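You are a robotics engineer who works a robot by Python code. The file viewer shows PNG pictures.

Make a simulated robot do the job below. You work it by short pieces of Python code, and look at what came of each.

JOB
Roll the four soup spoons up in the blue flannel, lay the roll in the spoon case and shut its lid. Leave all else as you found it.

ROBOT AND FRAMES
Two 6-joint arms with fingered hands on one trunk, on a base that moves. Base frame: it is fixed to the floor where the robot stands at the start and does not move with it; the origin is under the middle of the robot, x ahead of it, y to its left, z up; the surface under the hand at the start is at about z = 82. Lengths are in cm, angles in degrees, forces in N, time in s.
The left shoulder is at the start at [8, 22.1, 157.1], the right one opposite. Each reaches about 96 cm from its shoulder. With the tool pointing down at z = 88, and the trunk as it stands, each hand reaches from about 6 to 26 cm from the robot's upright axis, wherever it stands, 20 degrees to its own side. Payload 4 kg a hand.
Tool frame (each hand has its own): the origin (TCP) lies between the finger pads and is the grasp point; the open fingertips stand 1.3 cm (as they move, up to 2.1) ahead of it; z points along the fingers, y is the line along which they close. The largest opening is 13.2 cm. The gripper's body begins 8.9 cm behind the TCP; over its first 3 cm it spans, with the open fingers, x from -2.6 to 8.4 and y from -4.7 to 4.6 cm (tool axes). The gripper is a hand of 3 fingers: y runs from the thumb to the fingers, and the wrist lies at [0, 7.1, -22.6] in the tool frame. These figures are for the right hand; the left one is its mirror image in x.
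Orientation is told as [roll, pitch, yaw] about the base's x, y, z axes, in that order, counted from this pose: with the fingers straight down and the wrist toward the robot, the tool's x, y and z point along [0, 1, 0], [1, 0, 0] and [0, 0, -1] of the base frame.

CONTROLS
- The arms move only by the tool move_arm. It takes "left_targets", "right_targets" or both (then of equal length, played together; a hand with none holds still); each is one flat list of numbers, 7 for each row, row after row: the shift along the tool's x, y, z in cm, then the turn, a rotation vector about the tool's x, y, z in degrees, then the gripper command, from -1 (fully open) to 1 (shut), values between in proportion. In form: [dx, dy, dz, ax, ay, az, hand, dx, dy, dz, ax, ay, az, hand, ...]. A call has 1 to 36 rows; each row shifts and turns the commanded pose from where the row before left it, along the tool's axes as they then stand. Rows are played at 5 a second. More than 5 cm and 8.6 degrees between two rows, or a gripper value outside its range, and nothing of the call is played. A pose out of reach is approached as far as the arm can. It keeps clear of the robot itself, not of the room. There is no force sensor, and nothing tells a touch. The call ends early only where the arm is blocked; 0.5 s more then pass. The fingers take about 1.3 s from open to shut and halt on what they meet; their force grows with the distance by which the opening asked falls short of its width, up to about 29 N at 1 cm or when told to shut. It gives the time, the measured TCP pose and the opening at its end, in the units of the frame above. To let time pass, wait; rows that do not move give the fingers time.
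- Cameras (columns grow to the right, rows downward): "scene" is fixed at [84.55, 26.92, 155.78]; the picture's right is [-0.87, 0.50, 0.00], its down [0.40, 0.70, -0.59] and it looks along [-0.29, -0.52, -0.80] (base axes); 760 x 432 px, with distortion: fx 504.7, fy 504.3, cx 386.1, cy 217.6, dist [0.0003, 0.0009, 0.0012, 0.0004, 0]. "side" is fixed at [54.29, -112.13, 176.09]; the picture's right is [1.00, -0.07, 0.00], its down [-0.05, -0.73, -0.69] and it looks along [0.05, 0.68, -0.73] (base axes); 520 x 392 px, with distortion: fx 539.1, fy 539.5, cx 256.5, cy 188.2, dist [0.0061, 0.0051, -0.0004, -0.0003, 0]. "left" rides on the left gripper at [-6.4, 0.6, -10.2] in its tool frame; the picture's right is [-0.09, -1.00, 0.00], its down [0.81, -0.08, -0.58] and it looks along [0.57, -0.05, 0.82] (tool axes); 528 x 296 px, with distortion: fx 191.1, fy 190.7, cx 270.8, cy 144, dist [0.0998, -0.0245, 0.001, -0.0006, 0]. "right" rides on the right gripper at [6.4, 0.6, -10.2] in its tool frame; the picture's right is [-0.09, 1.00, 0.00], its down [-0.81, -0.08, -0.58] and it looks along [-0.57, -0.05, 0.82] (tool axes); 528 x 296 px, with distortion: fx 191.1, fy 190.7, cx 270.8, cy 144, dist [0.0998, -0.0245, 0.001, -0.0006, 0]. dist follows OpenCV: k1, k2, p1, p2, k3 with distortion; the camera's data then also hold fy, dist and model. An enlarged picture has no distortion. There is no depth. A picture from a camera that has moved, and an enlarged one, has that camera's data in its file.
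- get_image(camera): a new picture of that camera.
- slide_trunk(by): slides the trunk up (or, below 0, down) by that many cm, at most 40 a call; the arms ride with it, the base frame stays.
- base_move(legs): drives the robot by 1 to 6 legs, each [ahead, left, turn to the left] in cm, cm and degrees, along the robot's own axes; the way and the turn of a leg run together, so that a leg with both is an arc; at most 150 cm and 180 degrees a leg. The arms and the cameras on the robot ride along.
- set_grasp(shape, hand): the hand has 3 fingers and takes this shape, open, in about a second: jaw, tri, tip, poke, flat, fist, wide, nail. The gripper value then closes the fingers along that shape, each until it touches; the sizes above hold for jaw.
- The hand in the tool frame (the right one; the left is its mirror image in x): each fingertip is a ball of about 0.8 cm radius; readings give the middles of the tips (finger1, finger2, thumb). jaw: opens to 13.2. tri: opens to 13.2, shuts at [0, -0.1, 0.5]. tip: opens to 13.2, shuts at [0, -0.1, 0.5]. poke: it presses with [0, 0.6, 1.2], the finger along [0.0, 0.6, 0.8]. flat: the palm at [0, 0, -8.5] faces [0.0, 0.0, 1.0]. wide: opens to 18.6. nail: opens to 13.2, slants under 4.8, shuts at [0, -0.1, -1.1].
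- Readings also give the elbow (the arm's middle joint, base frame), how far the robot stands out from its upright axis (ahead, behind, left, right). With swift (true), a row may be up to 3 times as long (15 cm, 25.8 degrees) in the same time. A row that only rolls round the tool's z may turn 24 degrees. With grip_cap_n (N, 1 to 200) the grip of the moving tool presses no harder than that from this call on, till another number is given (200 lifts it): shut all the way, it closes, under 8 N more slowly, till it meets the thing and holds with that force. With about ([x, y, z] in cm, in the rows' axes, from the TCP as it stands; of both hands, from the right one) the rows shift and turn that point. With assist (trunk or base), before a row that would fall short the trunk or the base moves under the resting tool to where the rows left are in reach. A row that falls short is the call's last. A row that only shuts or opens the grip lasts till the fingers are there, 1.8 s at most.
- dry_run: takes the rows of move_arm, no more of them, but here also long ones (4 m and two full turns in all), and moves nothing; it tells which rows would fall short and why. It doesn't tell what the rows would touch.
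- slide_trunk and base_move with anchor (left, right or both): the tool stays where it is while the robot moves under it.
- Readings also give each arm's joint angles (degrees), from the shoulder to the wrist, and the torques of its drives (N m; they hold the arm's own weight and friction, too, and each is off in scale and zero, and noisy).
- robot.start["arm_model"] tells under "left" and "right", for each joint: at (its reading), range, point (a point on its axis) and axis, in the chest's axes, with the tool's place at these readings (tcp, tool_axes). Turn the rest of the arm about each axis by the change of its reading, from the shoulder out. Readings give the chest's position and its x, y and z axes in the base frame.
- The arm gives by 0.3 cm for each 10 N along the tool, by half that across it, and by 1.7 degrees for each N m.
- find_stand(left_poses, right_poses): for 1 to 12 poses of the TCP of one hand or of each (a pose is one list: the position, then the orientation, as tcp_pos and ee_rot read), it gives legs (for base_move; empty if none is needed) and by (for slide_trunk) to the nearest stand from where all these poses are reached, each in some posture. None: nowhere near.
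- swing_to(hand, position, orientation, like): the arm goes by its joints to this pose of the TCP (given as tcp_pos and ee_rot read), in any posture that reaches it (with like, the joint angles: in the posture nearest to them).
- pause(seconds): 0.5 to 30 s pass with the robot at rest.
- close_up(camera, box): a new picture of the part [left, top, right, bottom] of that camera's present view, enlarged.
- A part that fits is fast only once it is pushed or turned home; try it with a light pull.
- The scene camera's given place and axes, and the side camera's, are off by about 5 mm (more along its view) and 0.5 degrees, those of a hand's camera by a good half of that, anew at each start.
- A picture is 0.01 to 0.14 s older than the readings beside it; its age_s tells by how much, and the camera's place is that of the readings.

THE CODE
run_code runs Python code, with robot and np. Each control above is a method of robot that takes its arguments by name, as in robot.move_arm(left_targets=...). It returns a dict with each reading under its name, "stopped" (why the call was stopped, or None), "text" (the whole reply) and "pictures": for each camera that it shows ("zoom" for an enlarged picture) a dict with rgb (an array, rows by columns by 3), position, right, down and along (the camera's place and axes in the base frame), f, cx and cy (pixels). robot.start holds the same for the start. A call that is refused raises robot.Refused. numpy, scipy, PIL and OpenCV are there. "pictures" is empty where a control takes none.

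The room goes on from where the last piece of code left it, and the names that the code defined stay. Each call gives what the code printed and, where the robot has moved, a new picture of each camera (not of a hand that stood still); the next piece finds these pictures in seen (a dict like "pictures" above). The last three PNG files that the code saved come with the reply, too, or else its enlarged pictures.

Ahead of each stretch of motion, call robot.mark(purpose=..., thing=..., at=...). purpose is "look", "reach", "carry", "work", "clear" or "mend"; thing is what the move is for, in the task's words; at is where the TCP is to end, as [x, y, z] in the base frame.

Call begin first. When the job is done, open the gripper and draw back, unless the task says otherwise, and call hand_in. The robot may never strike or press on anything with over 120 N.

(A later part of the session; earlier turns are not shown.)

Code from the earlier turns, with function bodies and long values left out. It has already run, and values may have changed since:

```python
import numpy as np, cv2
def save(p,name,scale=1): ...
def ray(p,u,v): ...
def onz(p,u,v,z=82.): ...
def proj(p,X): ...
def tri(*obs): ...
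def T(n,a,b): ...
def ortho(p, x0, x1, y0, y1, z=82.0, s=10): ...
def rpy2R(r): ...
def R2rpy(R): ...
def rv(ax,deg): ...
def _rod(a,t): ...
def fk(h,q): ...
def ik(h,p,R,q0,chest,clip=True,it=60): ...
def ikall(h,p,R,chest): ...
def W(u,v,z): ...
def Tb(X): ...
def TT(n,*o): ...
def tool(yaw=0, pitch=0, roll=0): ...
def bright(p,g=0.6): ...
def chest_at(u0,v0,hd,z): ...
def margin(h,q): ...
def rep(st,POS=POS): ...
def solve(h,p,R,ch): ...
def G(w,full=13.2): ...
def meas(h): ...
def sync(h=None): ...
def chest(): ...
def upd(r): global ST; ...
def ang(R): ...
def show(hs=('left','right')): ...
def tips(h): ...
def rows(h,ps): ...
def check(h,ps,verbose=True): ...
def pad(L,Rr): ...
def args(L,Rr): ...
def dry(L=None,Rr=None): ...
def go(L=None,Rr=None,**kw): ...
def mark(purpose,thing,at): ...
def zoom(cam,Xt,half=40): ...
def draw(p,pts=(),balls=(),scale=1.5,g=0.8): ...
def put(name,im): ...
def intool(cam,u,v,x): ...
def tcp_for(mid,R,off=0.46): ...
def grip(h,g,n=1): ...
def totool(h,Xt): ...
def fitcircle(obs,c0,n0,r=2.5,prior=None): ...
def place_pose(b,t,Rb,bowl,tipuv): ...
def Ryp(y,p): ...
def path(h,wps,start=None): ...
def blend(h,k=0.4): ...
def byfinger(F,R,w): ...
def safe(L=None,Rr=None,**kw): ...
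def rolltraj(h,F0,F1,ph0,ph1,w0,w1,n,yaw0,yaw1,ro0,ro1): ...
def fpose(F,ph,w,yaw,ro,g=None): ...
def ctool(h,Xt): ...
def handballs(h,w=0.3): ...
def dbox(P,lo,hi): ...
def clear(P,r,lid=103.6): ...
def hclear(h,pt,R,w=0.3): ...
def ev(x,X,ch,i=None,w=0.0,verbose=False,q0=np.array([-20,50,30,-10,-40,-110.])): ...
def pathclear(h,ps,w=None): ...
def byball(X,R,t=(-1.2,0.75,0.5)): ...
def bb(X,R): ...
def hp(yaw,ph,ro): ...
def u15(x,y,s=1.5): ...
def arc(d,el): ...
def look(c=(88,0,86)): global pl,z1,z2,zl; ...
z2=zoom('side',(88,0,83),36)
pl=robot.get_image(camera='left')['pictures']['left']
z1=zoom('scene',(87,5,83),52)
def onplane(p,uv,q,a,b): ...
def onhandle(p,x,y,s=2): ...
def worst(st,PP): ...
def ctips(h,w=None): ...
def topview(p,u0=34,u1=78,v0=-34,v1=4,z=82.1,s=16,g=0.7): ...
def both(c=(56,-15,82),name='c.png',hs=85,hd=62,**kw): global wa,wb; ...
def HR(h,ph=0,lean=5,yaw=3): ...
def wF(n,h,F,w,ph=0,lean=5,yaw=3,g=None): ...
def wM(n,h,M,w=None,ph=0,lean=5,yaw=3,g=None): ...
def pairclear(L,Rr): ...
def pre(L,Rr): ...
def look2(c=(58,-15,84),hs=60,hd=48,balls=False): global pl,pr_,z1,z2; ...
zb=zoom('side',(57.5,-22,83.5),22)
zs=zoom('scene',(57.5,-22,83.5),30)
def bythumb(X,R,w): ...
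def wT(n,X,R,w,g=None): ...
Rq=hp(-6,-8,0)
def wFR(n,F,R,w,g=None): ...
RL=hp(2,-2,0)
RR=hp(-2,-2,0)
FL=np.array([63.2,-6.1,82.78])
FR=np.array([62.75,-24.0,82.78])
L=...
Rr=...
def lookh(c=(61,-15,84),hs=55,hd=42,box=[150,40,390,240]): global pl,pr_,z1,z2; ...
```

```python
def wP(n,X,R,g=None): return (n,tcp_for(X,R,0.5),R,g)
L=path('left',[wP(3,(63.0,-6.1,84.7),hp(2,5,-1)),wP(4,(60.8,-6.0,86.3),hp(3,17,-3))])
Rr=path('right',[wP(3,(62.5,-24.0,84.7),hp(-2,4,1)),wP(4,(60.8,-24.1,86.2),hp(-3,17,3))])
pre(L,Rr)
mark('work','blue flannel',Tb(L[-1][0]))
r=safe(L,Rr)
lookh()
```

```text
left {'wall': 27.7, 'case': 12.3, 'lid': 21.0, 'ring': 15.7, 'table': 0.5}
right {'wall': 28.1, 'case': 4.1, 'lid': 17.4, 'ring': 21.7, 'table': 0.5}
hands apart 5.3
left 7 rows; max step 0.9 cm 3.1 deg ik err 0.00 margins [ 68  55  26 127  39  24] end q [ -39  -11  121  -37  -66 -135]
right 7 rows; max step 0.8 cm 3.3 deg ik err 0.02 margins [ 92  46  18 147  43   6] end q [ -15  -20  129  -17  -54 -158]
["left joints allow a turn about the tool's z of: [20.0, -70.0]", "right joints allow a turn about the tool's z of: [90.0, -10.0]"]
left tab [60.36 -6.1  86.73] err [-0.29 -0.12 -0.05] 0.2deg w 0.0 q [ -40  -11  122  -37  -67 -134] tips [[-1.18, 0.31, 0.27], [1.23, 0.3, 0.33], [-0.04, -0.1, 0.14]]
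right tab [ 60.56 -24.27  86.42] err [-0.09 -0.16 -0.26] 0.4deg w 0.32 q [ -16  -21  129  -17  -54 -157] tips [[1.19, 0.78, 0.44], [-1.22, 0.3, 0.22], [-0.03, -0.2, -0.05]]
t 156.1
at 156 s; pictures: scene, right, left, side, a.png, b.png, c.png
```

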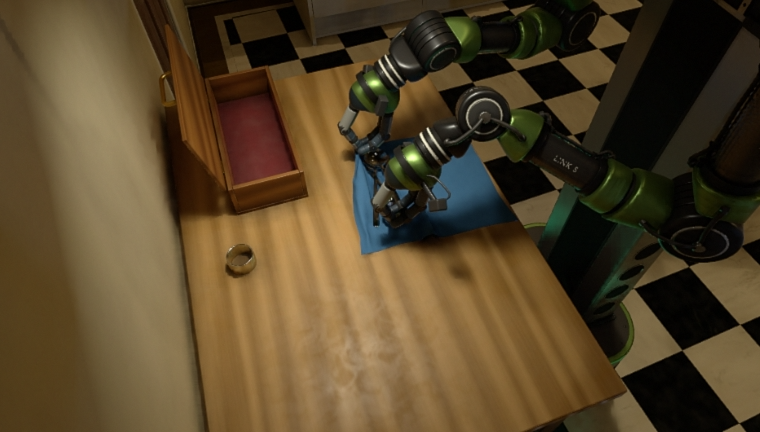

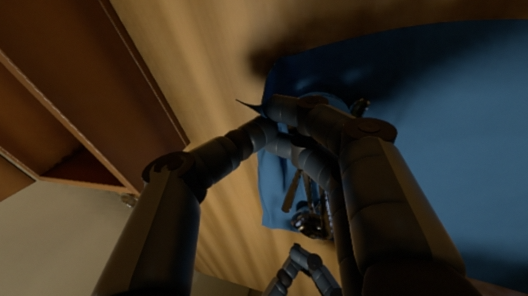

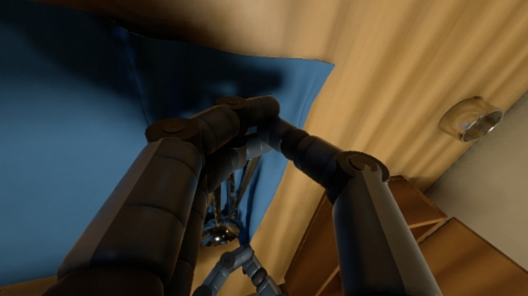

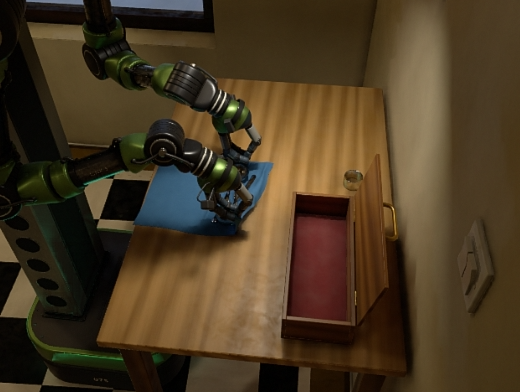

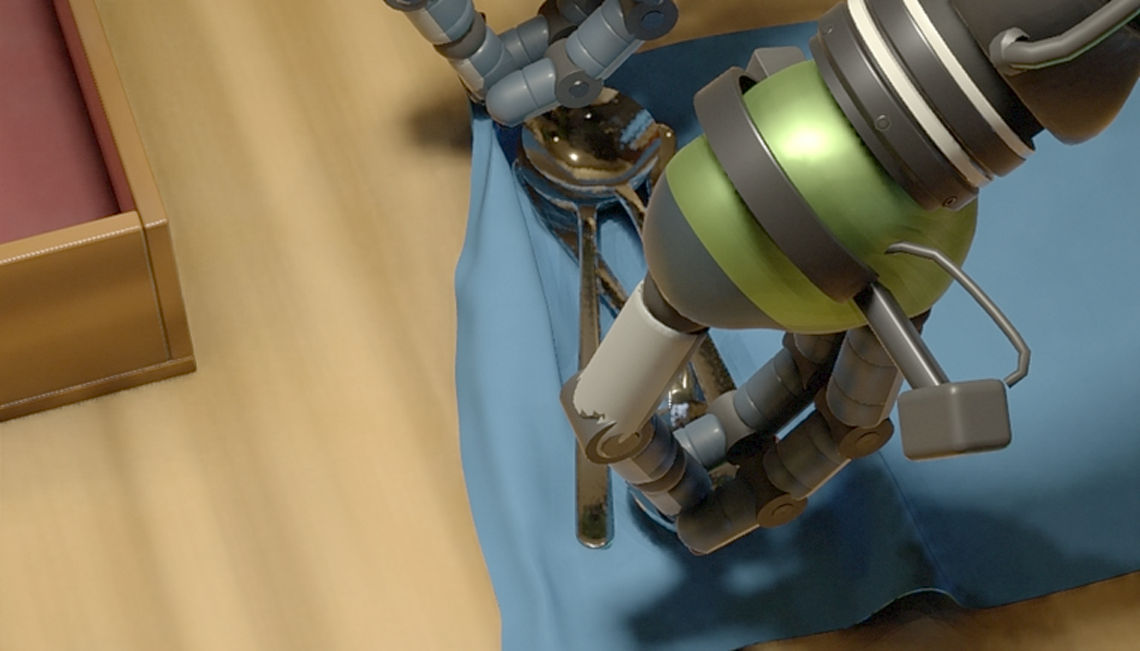

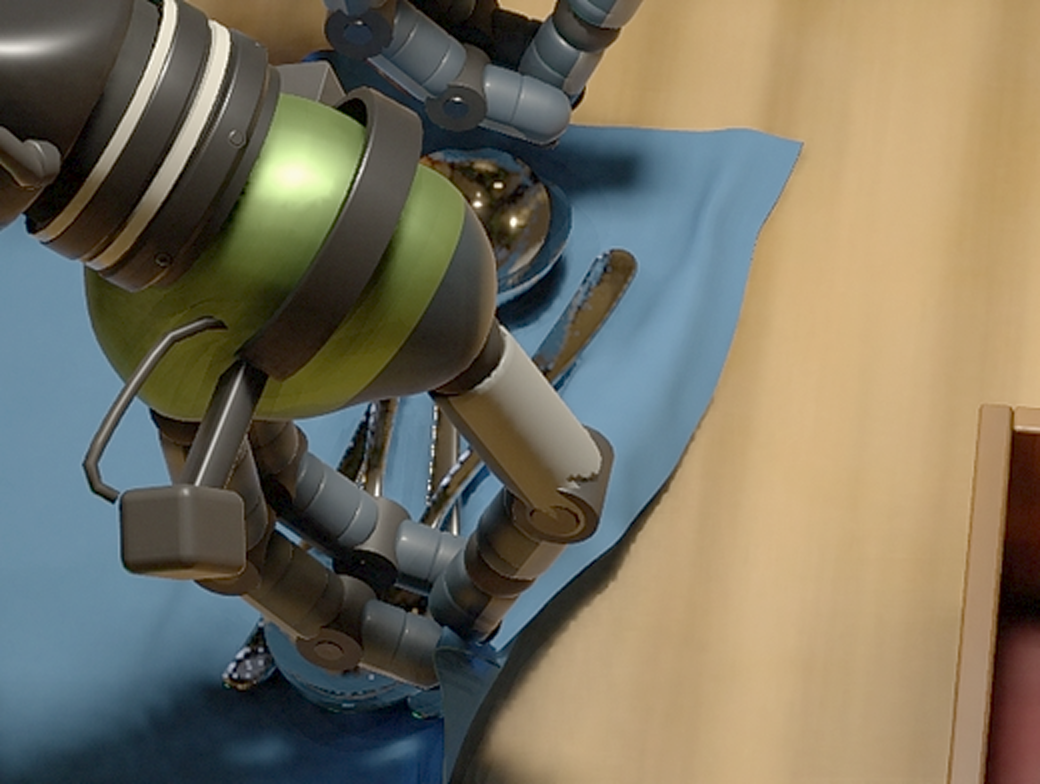

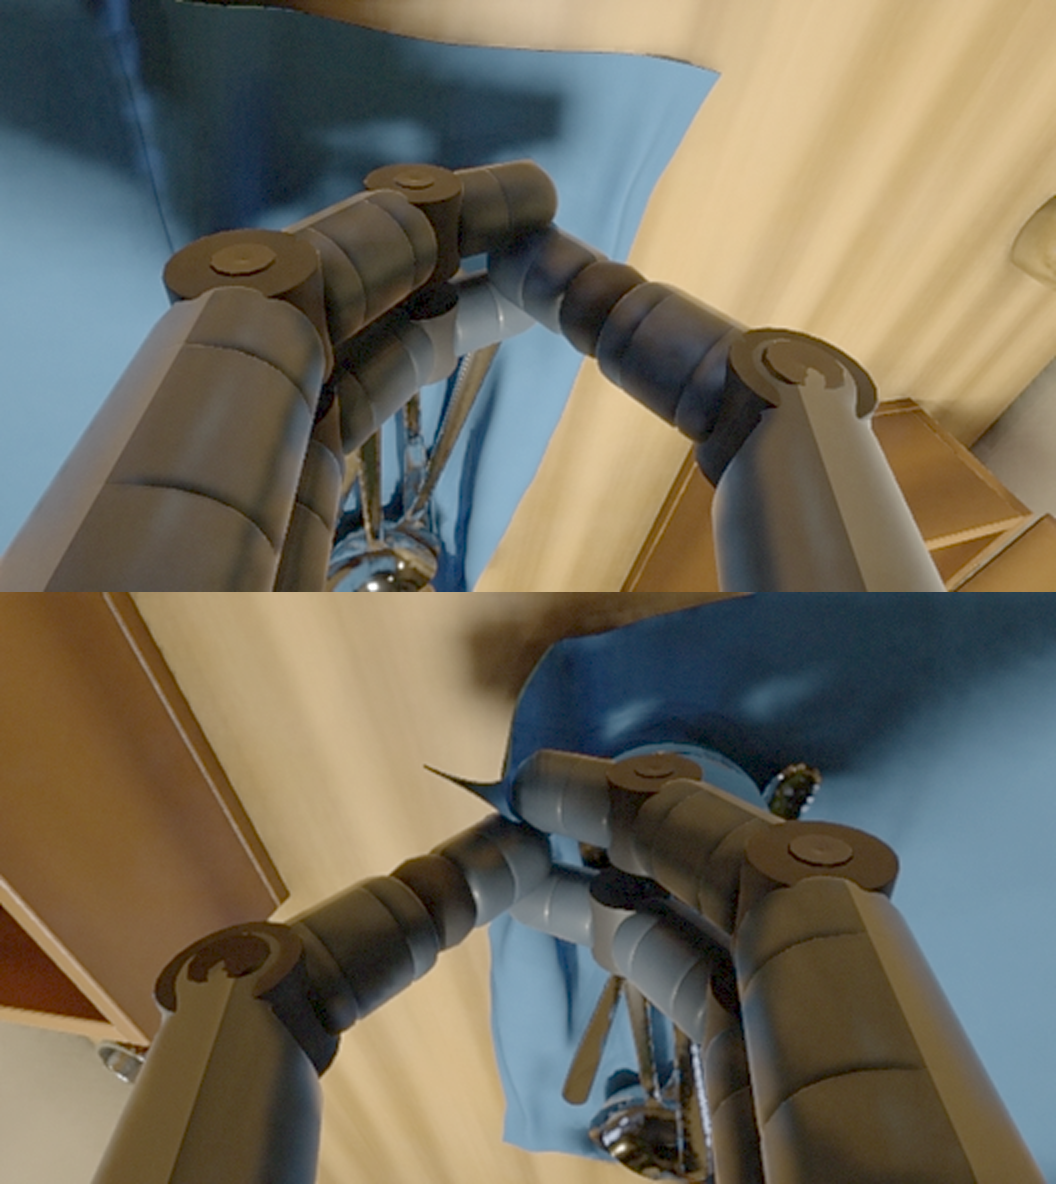

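```python
pL=robot.get_image(camera='left')['pictures']['left'];pR=robot.get_image(camera='right')['pictures']['right']
def curve(pa,A,sa,pb,B,sb):
    B=np.array([u15(*b,sb) for b in B]);t=np.linspace(0,len(B)-1,400);Bd=np.stack([np.interp(t,range(len(B)),B[:,k]) for k in (0,1)],1)
    for a in A:
        o,r=ray(pa,*u15(*a,sa));zs=np.arange(81.5,89,0.05);X=o+r*((zs-o[2])/r[2])[:,None]
        d=np.linalg.norm(proj(pb,X)[:,None]-Bd[None],axis=2).min(1);k=d.argmin();print(np.round(Tb(X[k]),1),round(d[k],1),'range',np.round(zs[d<d[k]+1.0][[0,-1]],1))
curve(z1,[(474,125),(468,200),(457,270),(457,380),(466,470),(490,570),(501,640)],1.5,z2,[(500,650),(540,607),(620,540),(680,460),(715,385),(742,310),(755,245),(780,195),(802,145)],2)
zb=zoom('side',(62,-19,84),26);zs=zoom('scene',(62,-17,84),36)
put('a.png',draw(zs,g=0.6));put('b.png',draw(zb,scale=2,g=0.6));put('c.png',np.vstack([draw(pL,scale=2,g=0.5),draw(pR,scale=2,g=0.5)]))
```

```text
[ 61.5 -23.8  84.6] 1.9 range [84.5 84.7]
[ 62.5 -21.3  83.8] 0.2 range [83.8 83.9]
[ 63.6 -19.1  83.2] 0.5 range [83.1 83.2]
[ 64.7 -15.6  82.2] 0.3 range [82.1 82.3]
[ 65.5 -12.3  81.9] 0.2 range [81.6 82.1]
[66.  -7.8 82.7] 1.4 range [81.5 83. ]
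[66.4 -5.8 82. ] 0.1 range [81.9 82.2]
at 156 s; pictures: a.png, b.png, c.png
```

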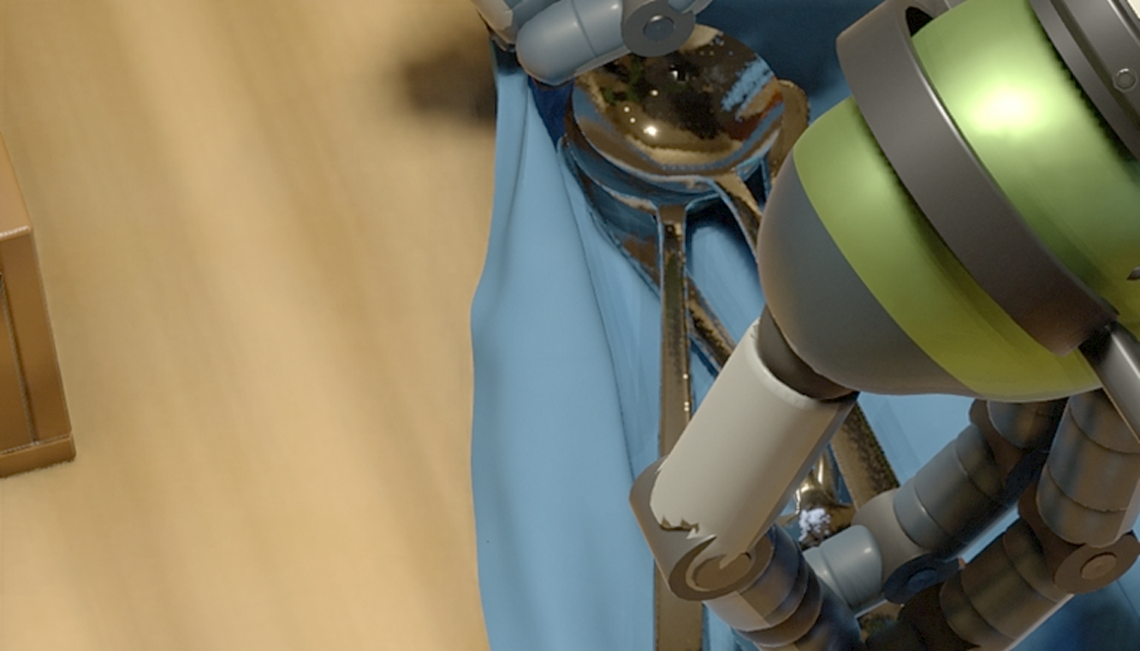

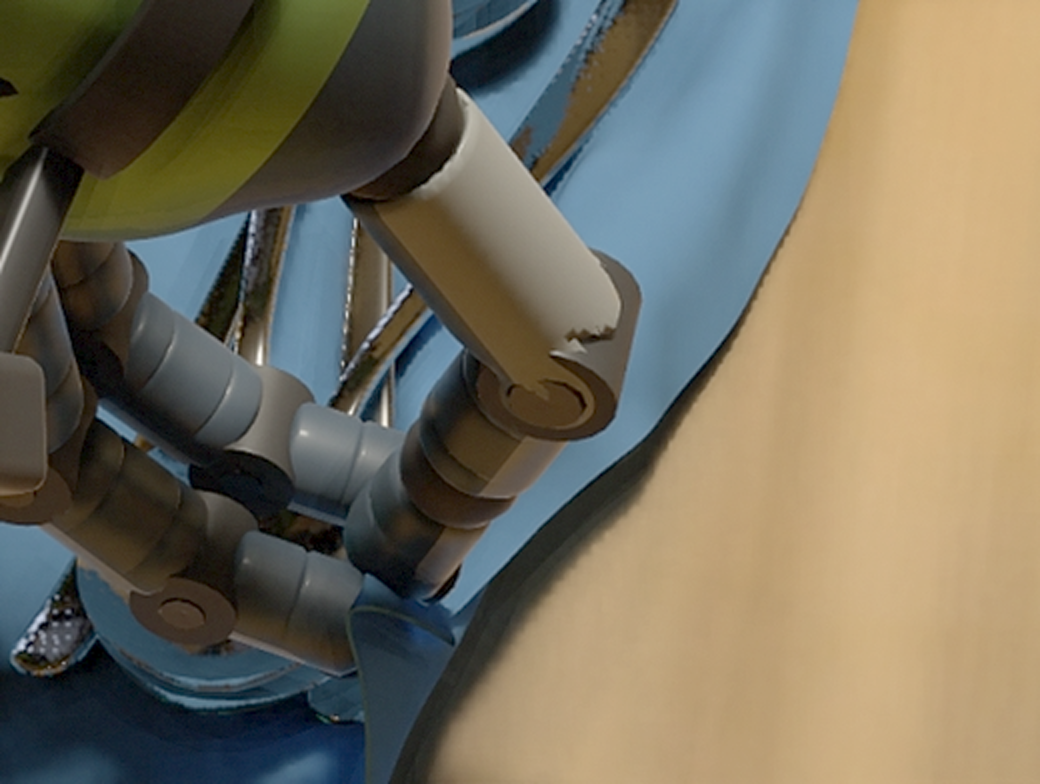

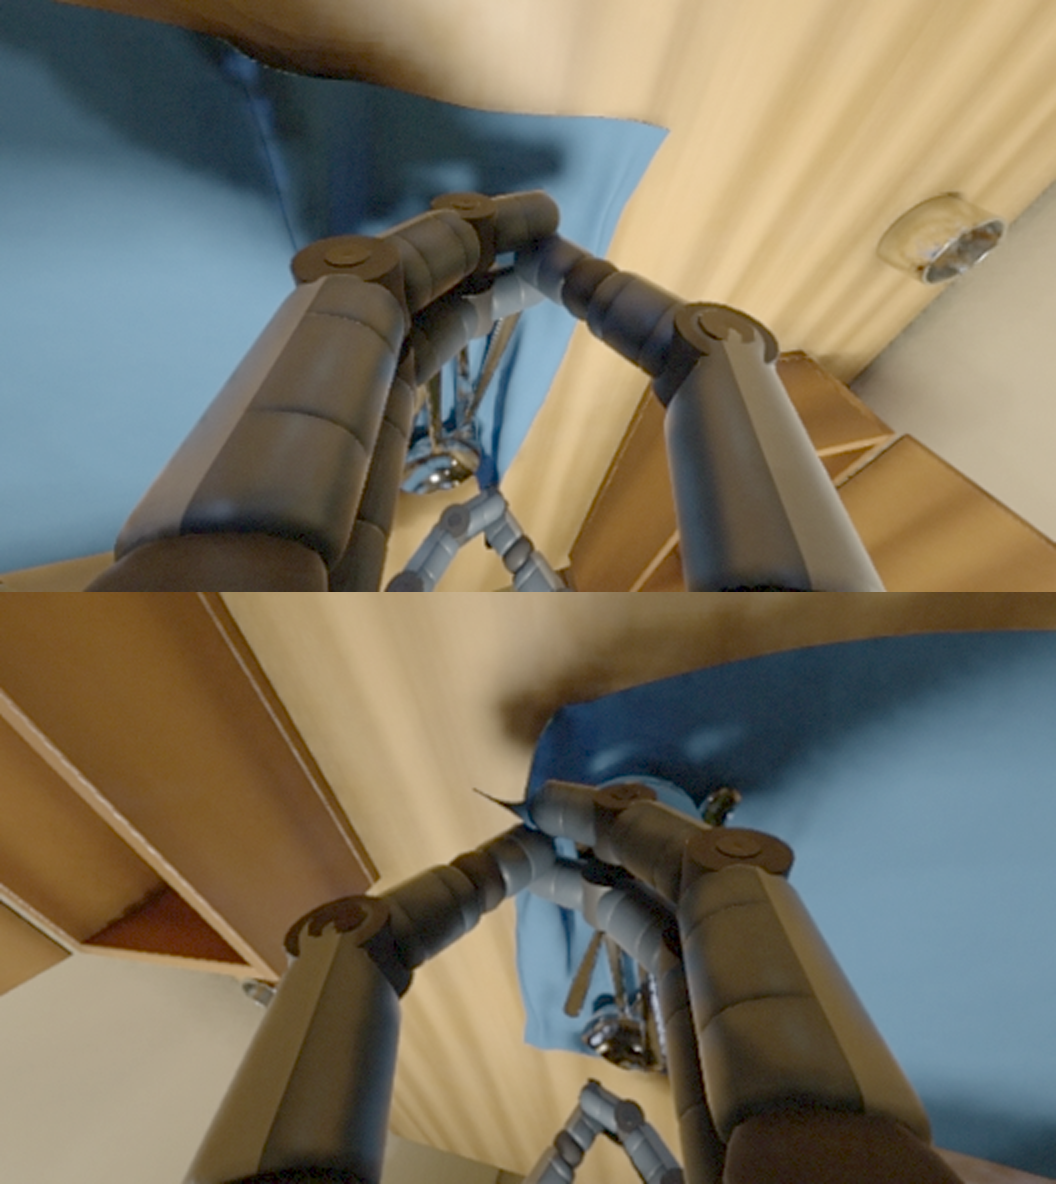

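```python
TT('B tip',(z1,*u15(596,546)),(z2,*u15(621,251,2)))
print([np.round(Tb(onz(z2,*u15(*q,2),82.2)),1) for q in [(802,145),(780,195),(755,245),(742,310),(755,128),(650,128),(570,124)]])
zs=zoom('scene',(62,-6,83),30);put('a.png',draw(zs,g=0.6,pts=[(66.3,-4.8,82.2),(61.8,-3.6,82.2),(61.8,-6,82.2)]))
```

```text
B tip base [ 60.1  -19.29  82.31] table [62.62 -7.91 82.31] [0.02, 0.02]
[array([66.9, -3.3, 82.2]), array([66.5, -5.2, 82.2]), array([66.1, -7.2, 82.2]), array([66. , -9.6, 82.2]), array([65.6, -2.8, 82.2]), array([62.8, -3.1, 82.2]), array([60.6, -3.2, 82.2])]
at 156 s; pictures: a.png
```

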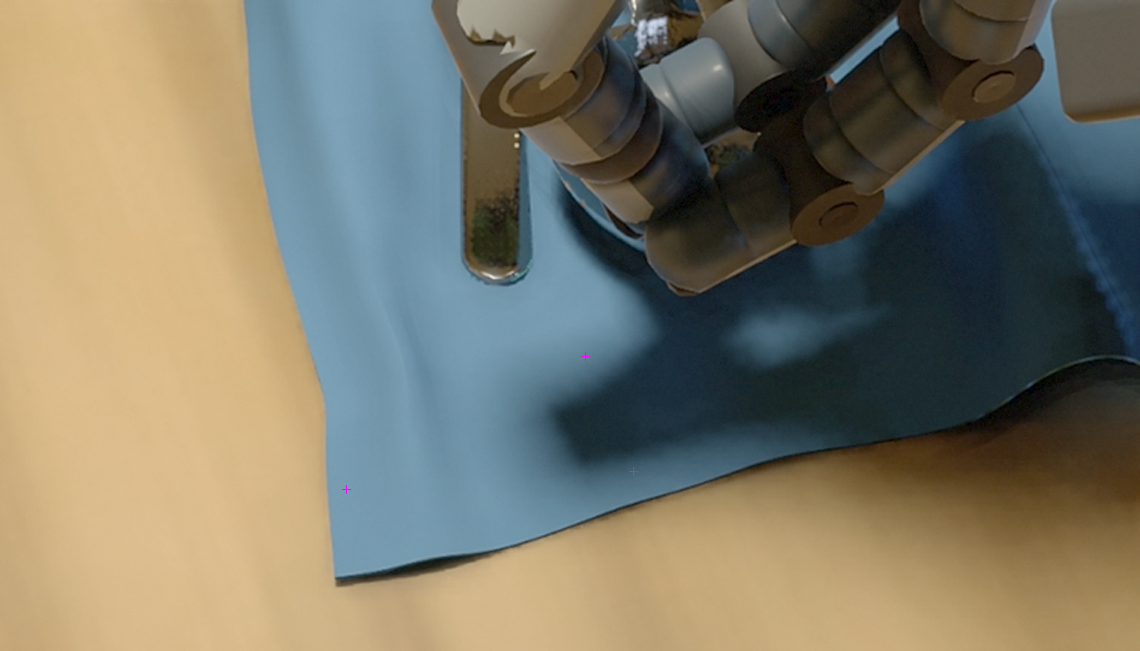

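```python
RL=hp(2,-2,0);FL=np.array([61.5,-5.1,82.72])
L=path('left',[wFR(4,FL+[0.2,0.1,2.6],hp(2,0,-1),3.0),wFR(3,FL,RL,3.0),(1,None,None,None),wFR(6,FL,RL,0.0),wFR(1,FL+[0,0,0.05],RL,-0.6,1.0)])
L+=path('left',[wP(3,(61.7,-5.1,84.6),hp(2,4,-1))],start=L[-1])
pre(L,grip('right',1.0,len(L)))
mark('mend','blue flannel',Tb(L[-1][0]))
r=safe(L,None,grip_cap_n=20)
lookh()
```

```text
left {'wall': 26.9, 'case': 12.2, 'lid': 20.7, 'ring': 14.4, 'table': -0.2}
right {'wall': 32.6, 'case': 8.5, 'lid': 21.5, 'ring': 25.7, 'table': 3.1}
hands apart 6.8
left 18 rows; max step 1.2 cm 4.3 deg ik err 0.02 margins [ 71  58  27 133  36  21] end q [ -32   -4  116  -23  -75 -147]
["left joints allow a turn about the tool's z of: [20.0, -70.0]"]
left tab [61.59 -5.24 85.07] err [-0.07 -0.15 -0.03] 0.4deg w 0.0 q [ -33   -4  117  -23  -76 -147] tips [[-1.24, 0.39, 0.53], [1.27, 0.43, 0.47], [0.06, -0.61, 0.42]]
t 161.2
at 161 s; pictures: scene, left, side, a.png, b.png, c.png
```

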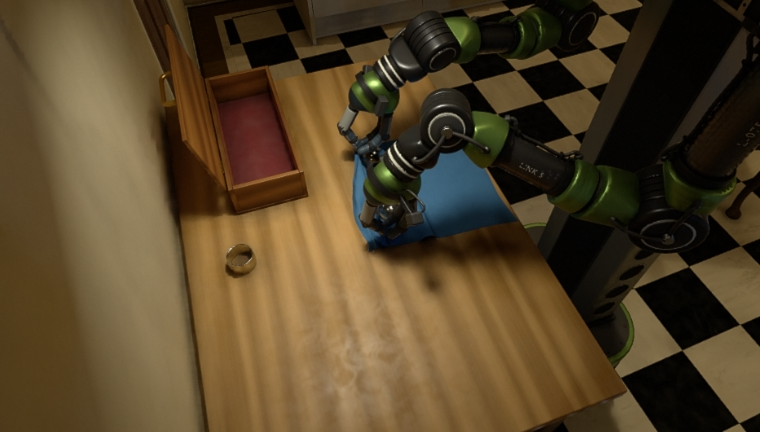

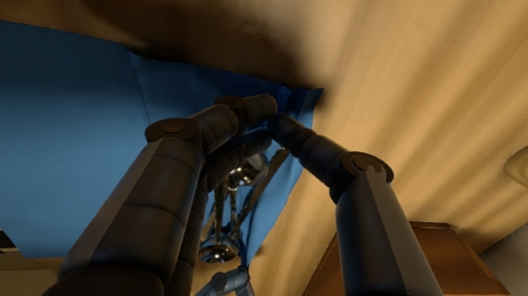

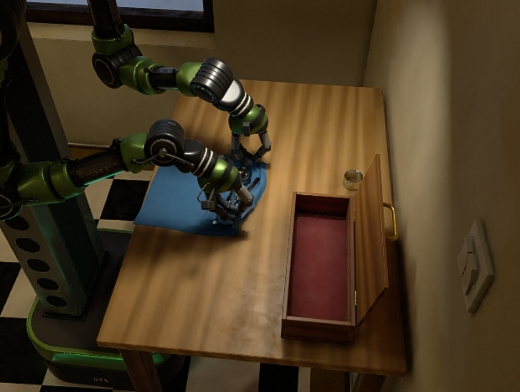

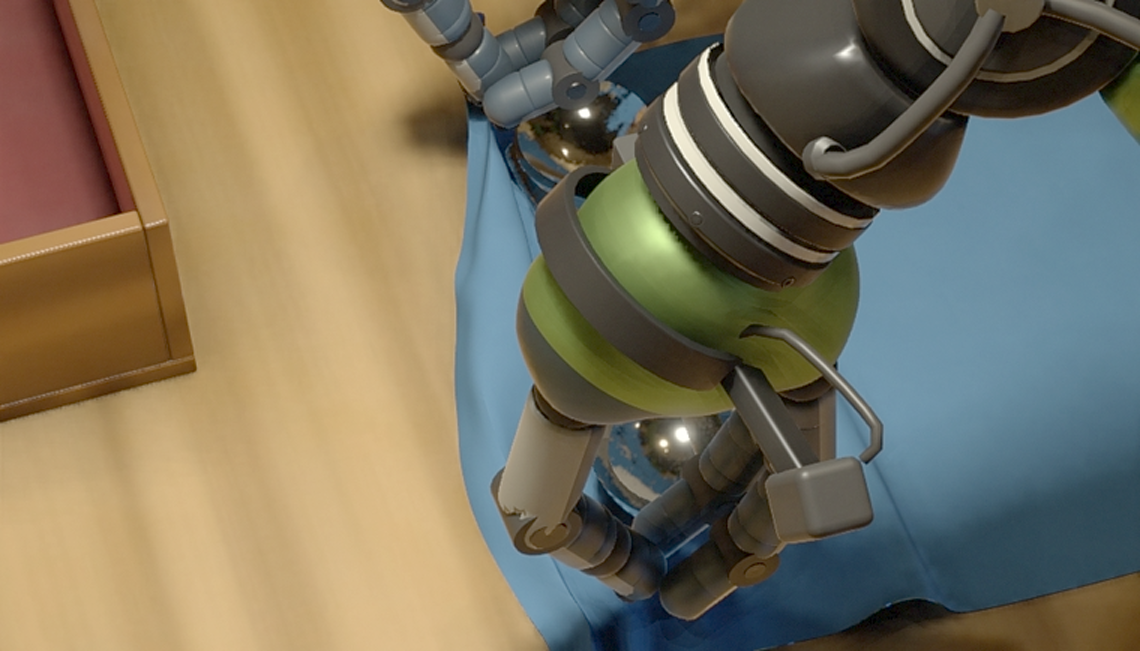

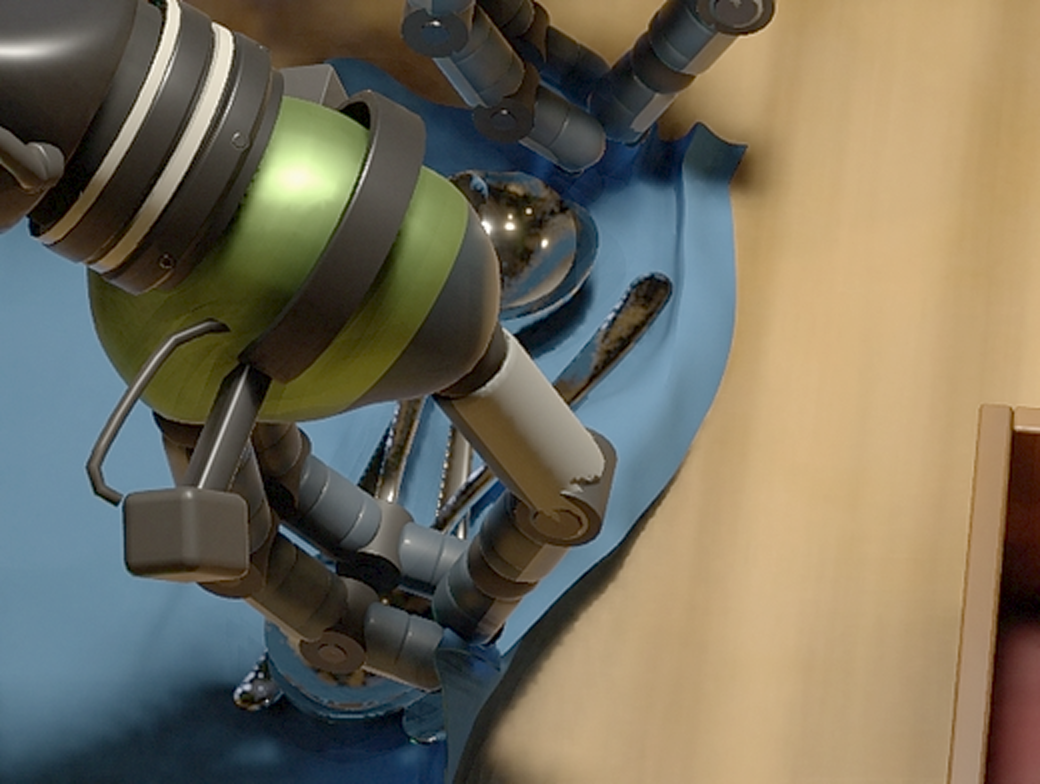

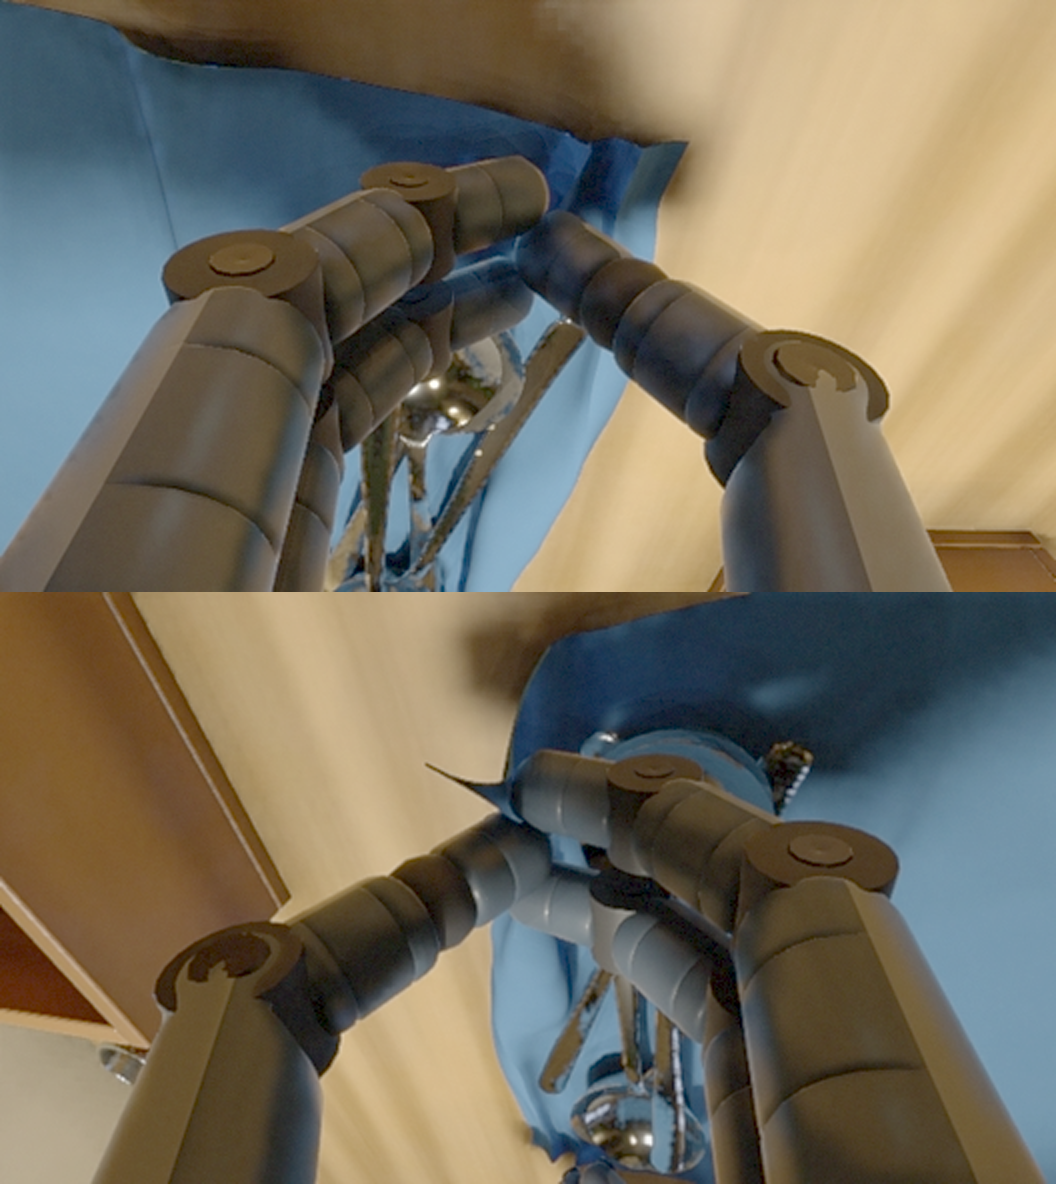

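```python
zb=zoom('side',(63,-5,83),20);zs=zoom('scene',(63,-5,83),26)
za=robot.close_up(camera='left',box=[230,60,350,180])['pictures']['zoom']
zr=robot.close_up(camera='right',box=[215,75,335,165])['pictures']['zoom']
put('a.png',draw(zs,g=0.55));put('b.png',draw(zb,scale=2,g=0.55));put('c.png',np.vstack([draw(za,scale=2,g=0.42),draw(zr,scale=2,g=0.42)]))
```

```text
at 161 s; pictures: a.png, b.png, c.png
```

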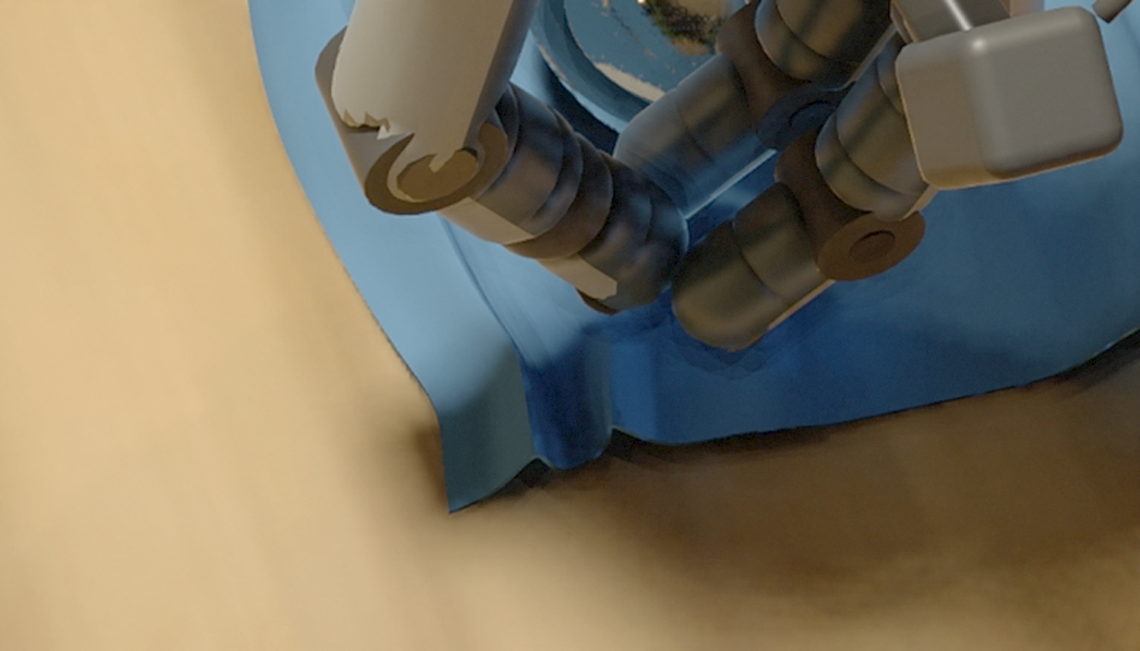

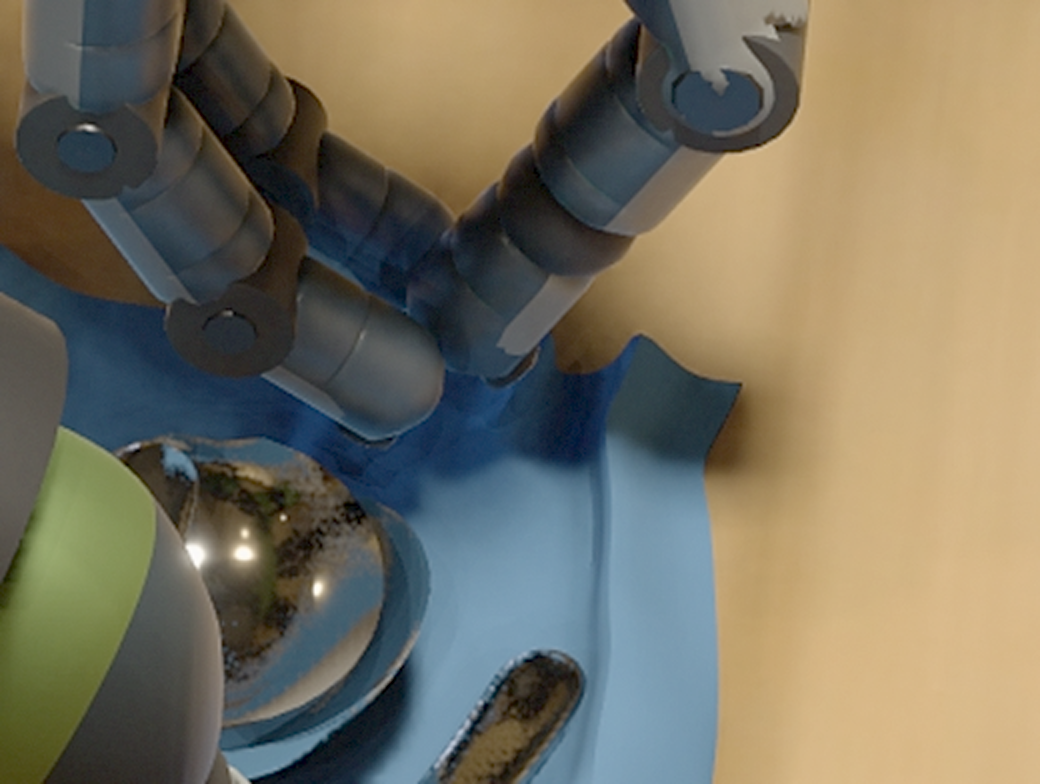

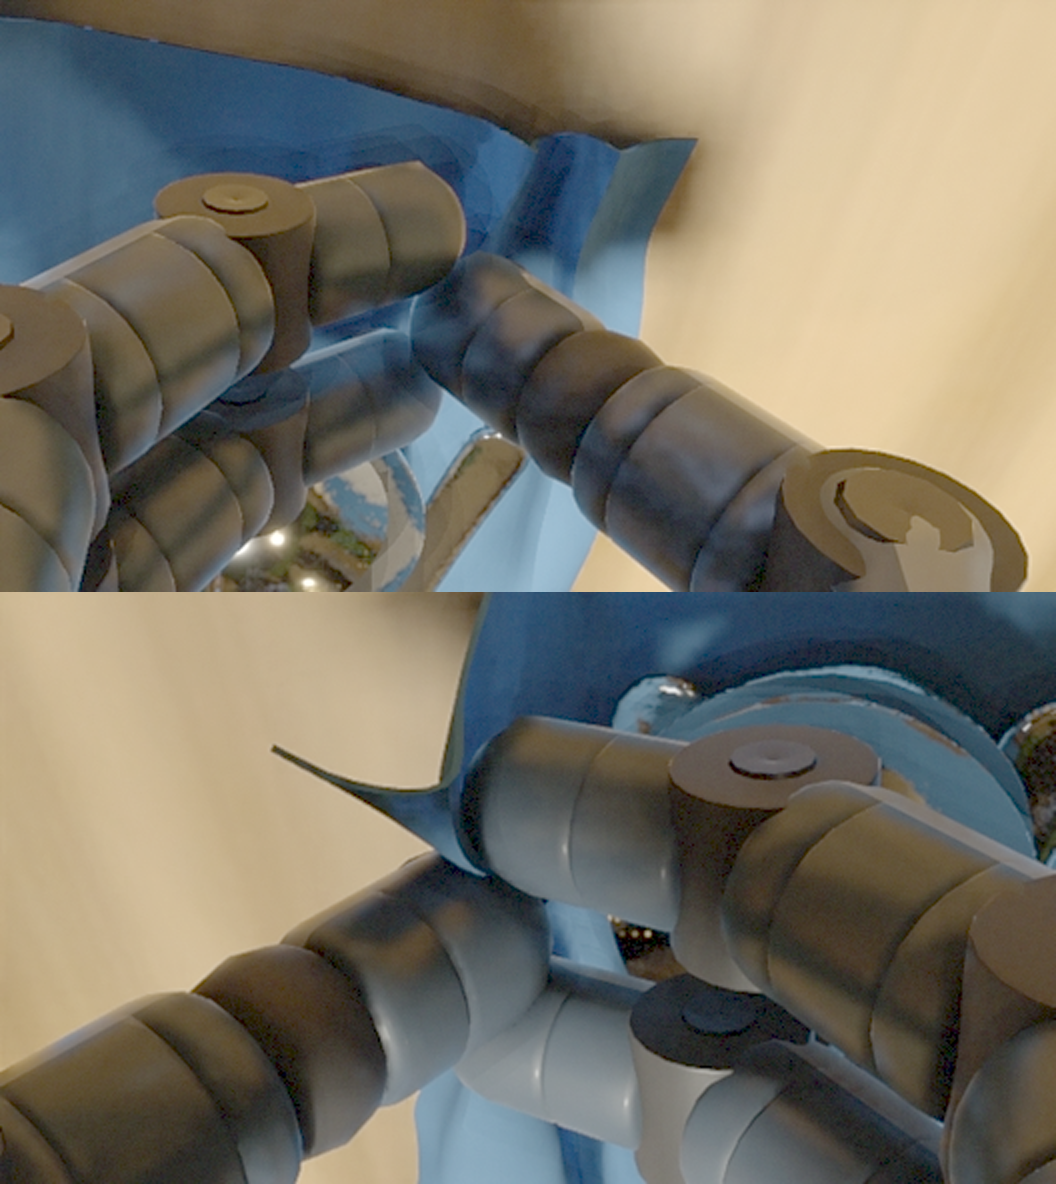

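```python
TT('corner',(zs,*u15(450,512)),(zb,*u15(741,383,2)))
TT('ridge2',(zs,*u15(537,458)),(zb,*u15(638,336,2)))
TT('ridge1',(zs,*u15(612,428)),(zb,*u15(552,338,2)))
TT('kink',(zs,*u15(435,405)),(zb,*u15(706,462,2)))
print([np.round(Tb(onz(zs,*u15(*q),82.15)),1) for q in [(565,468),(680,443),(850,418),(1030,385),(380,335),(300,175),(255,50)]])
print('B tip',Tb(onz(zb,*u15(550,652,2),82.3)),'A far rim',Tb(onz(zb,*u15(430,580,2),83.4)),'C tip',Tb(onz(zb,*u15(235,438,2),83.9)))
```

```text
corner base [ 63.73 -15.3   82.08] table [65.46 -3.32 82.08] [0.01, 0.01]
ridge2 base [ 62.44 -15.08  82.78] table [64.15 -3.34 82.78] [0.03, 0.03]
ridge1 base [ 61.32 -15.01  82.76] table [63.03 -3.48 82.76] [0.0, 0.0]
kink base [ 63.13 -16.88  82.25] table [65.16 -4.98 82.25] [0.01, 0.01]
[array([63.7, -3.4, 82.2]), array([62.1, -3.3, 82.2]), array([59.7, -2.9, 82.2]), array([57.1, -2.6, 82.2]), array([65.5, -6.4, 82.2]), array([65.8, -9.5, 82.2]), array([ 65.7, -11.9,  82.2])]
B tip [63.6  -8.61 82.3 ] A far rim [62.1  -8.62 83.4 ] C tip [59.44 -6.91 83.9 ]
at 161 s; pictures: none, as the robot has not moved
```

```python
RL=hp(2,-1,0);FL=np.array([60.3,-4.2,82.72])
L=path('left',[wFR(4,FL+[0.1,0.1,1.9],RL,3.05),wFR(3,FL,RL,3.05),(1,None,None,None),wFR(5,FL,RL,0.7)])
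pre(L,grip('right',1.0,len(L)))
mark('mend','blue flannel',Tb(L[-1][0]))
r=safe(L,None,grip_cap_n=20)
def lookL(c=(62,-4,83)):
    global zb,zs,za
    zb=zoom('side',c,20);zs=zoom('scene',c,26)
    za=robot.close_up(camera='left',box=[215,60,335,180])['pictures']['zoom']
    put('a.png',draw(zs,g=0.5));put('b.png',draw(zb,scale=2,g=0.5));put('c.png',draw(za,scale=2,g=0.42))
lookL()
```

```text
left {'wall': 28.1, 'case': 13.7, 'lid': 22.2, 'ring': 15.8, 'table': -0.1}
right {'wall': 32.6, 'case': 8.5, 'lid': 21.5, 'ring': 25.7, 'table': 3.1}
hands apart 8.3
left 13 rows; max step 0.9 cm 1.3 deg ik err 0.02 margins [ 76  63  31 142  36  21] end q [ -30   -2  113  -20  -77 -149]
["left joints allow a turn about the tool's z of: [20.0, -70.0]"]
left tab [61.3  -4.28 83.26] err [-0.16 -0.12  0.06] 0.1deg w 0.65 q [ -30   -3  113  -20  -77 -149] tips [[-1.28, 0.41, 0.29], [1.2, 0.65, 0.3], [-0.08, -0.47, -0.11]]
t 164.5
at 164 s; pictures: scene, left, side, a.png, b.png, c.png
```

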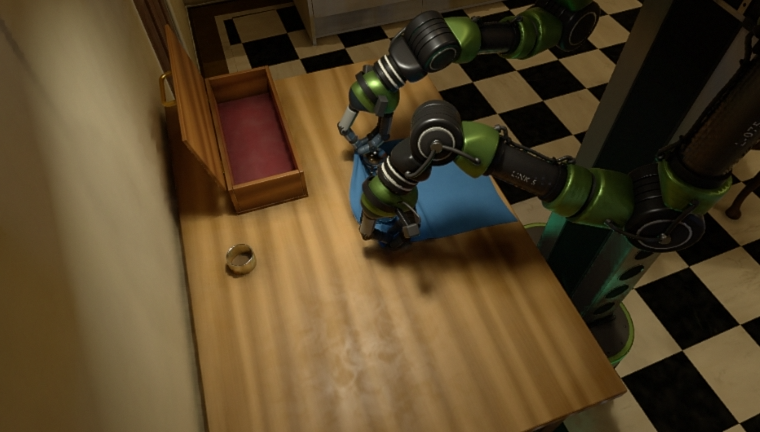

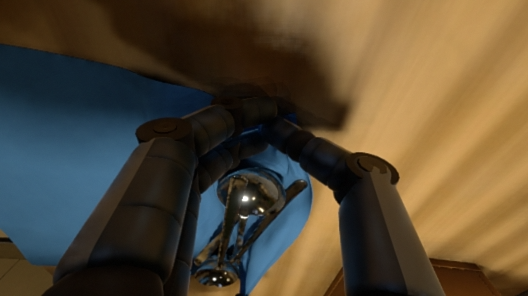

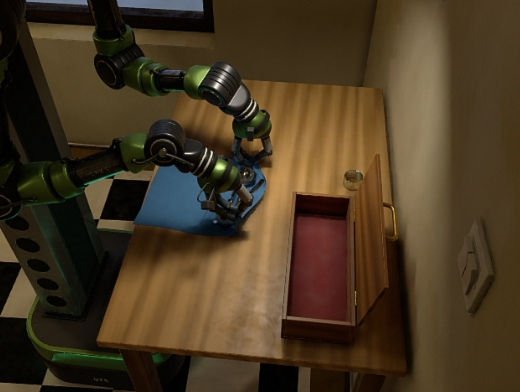

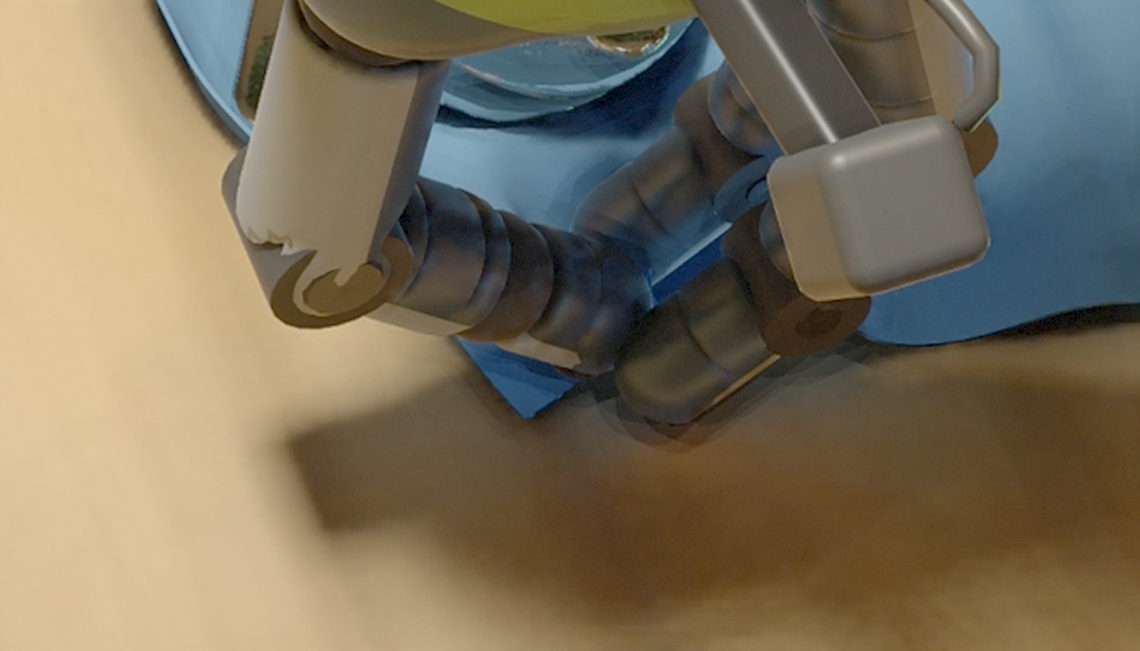

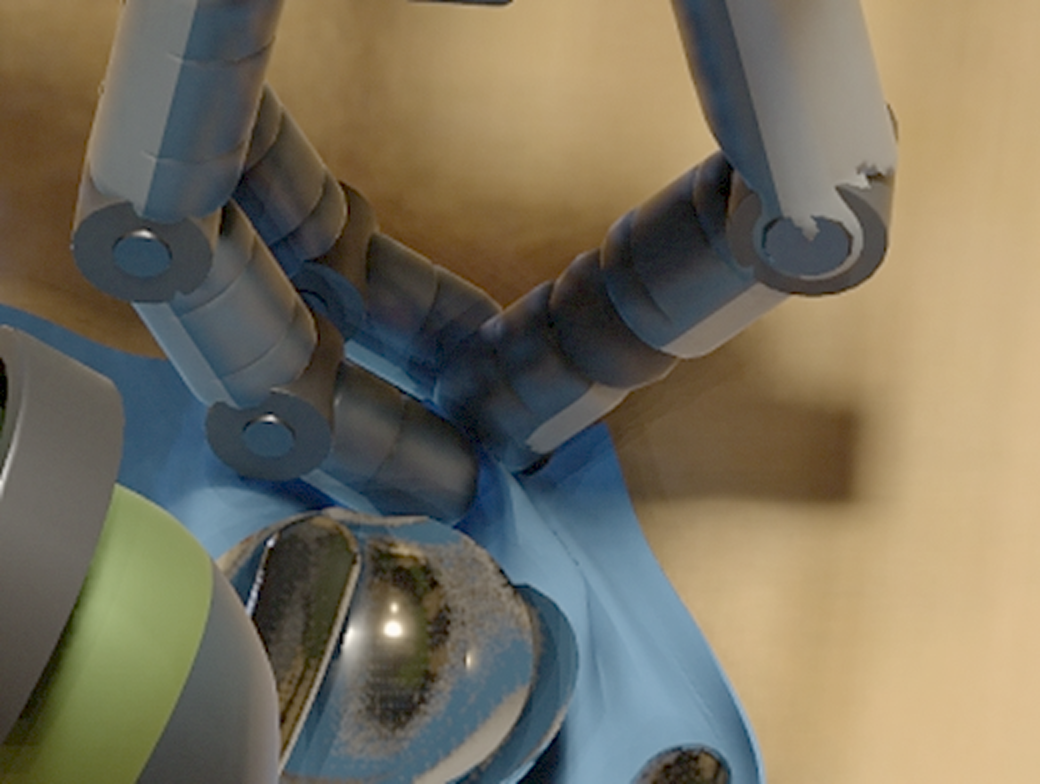

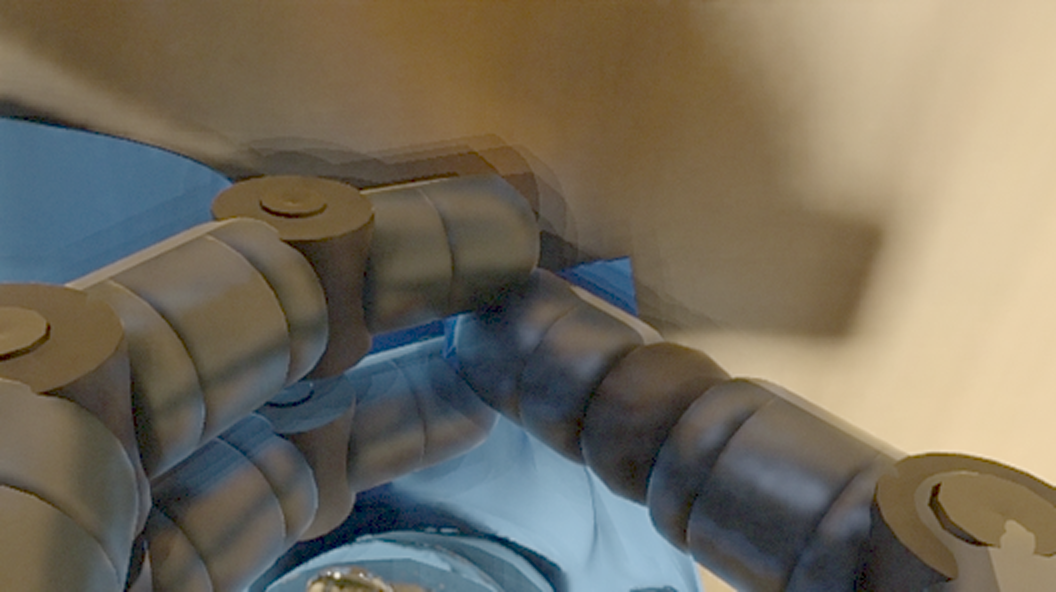

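```python
lookh((60,-14,84),55,42,box=[130,60,410,290])
print('B tip',Tb(onz(zb,*u15(683,748,2),82.4)),'A far rim',Tb(onz(zb,*u15(580,660,2),83.4)),'C tip',Tb(onz(zb,*u15(390,515,2),83.9)))
```

```text
B tip [64.6  -9.24 82.4 ] A far rim [63.26 -8.85 83.4 ] C tip [60.67 -7.09 83.9 ]
at 164 s; pictures: a.png, b.png, c.png
```

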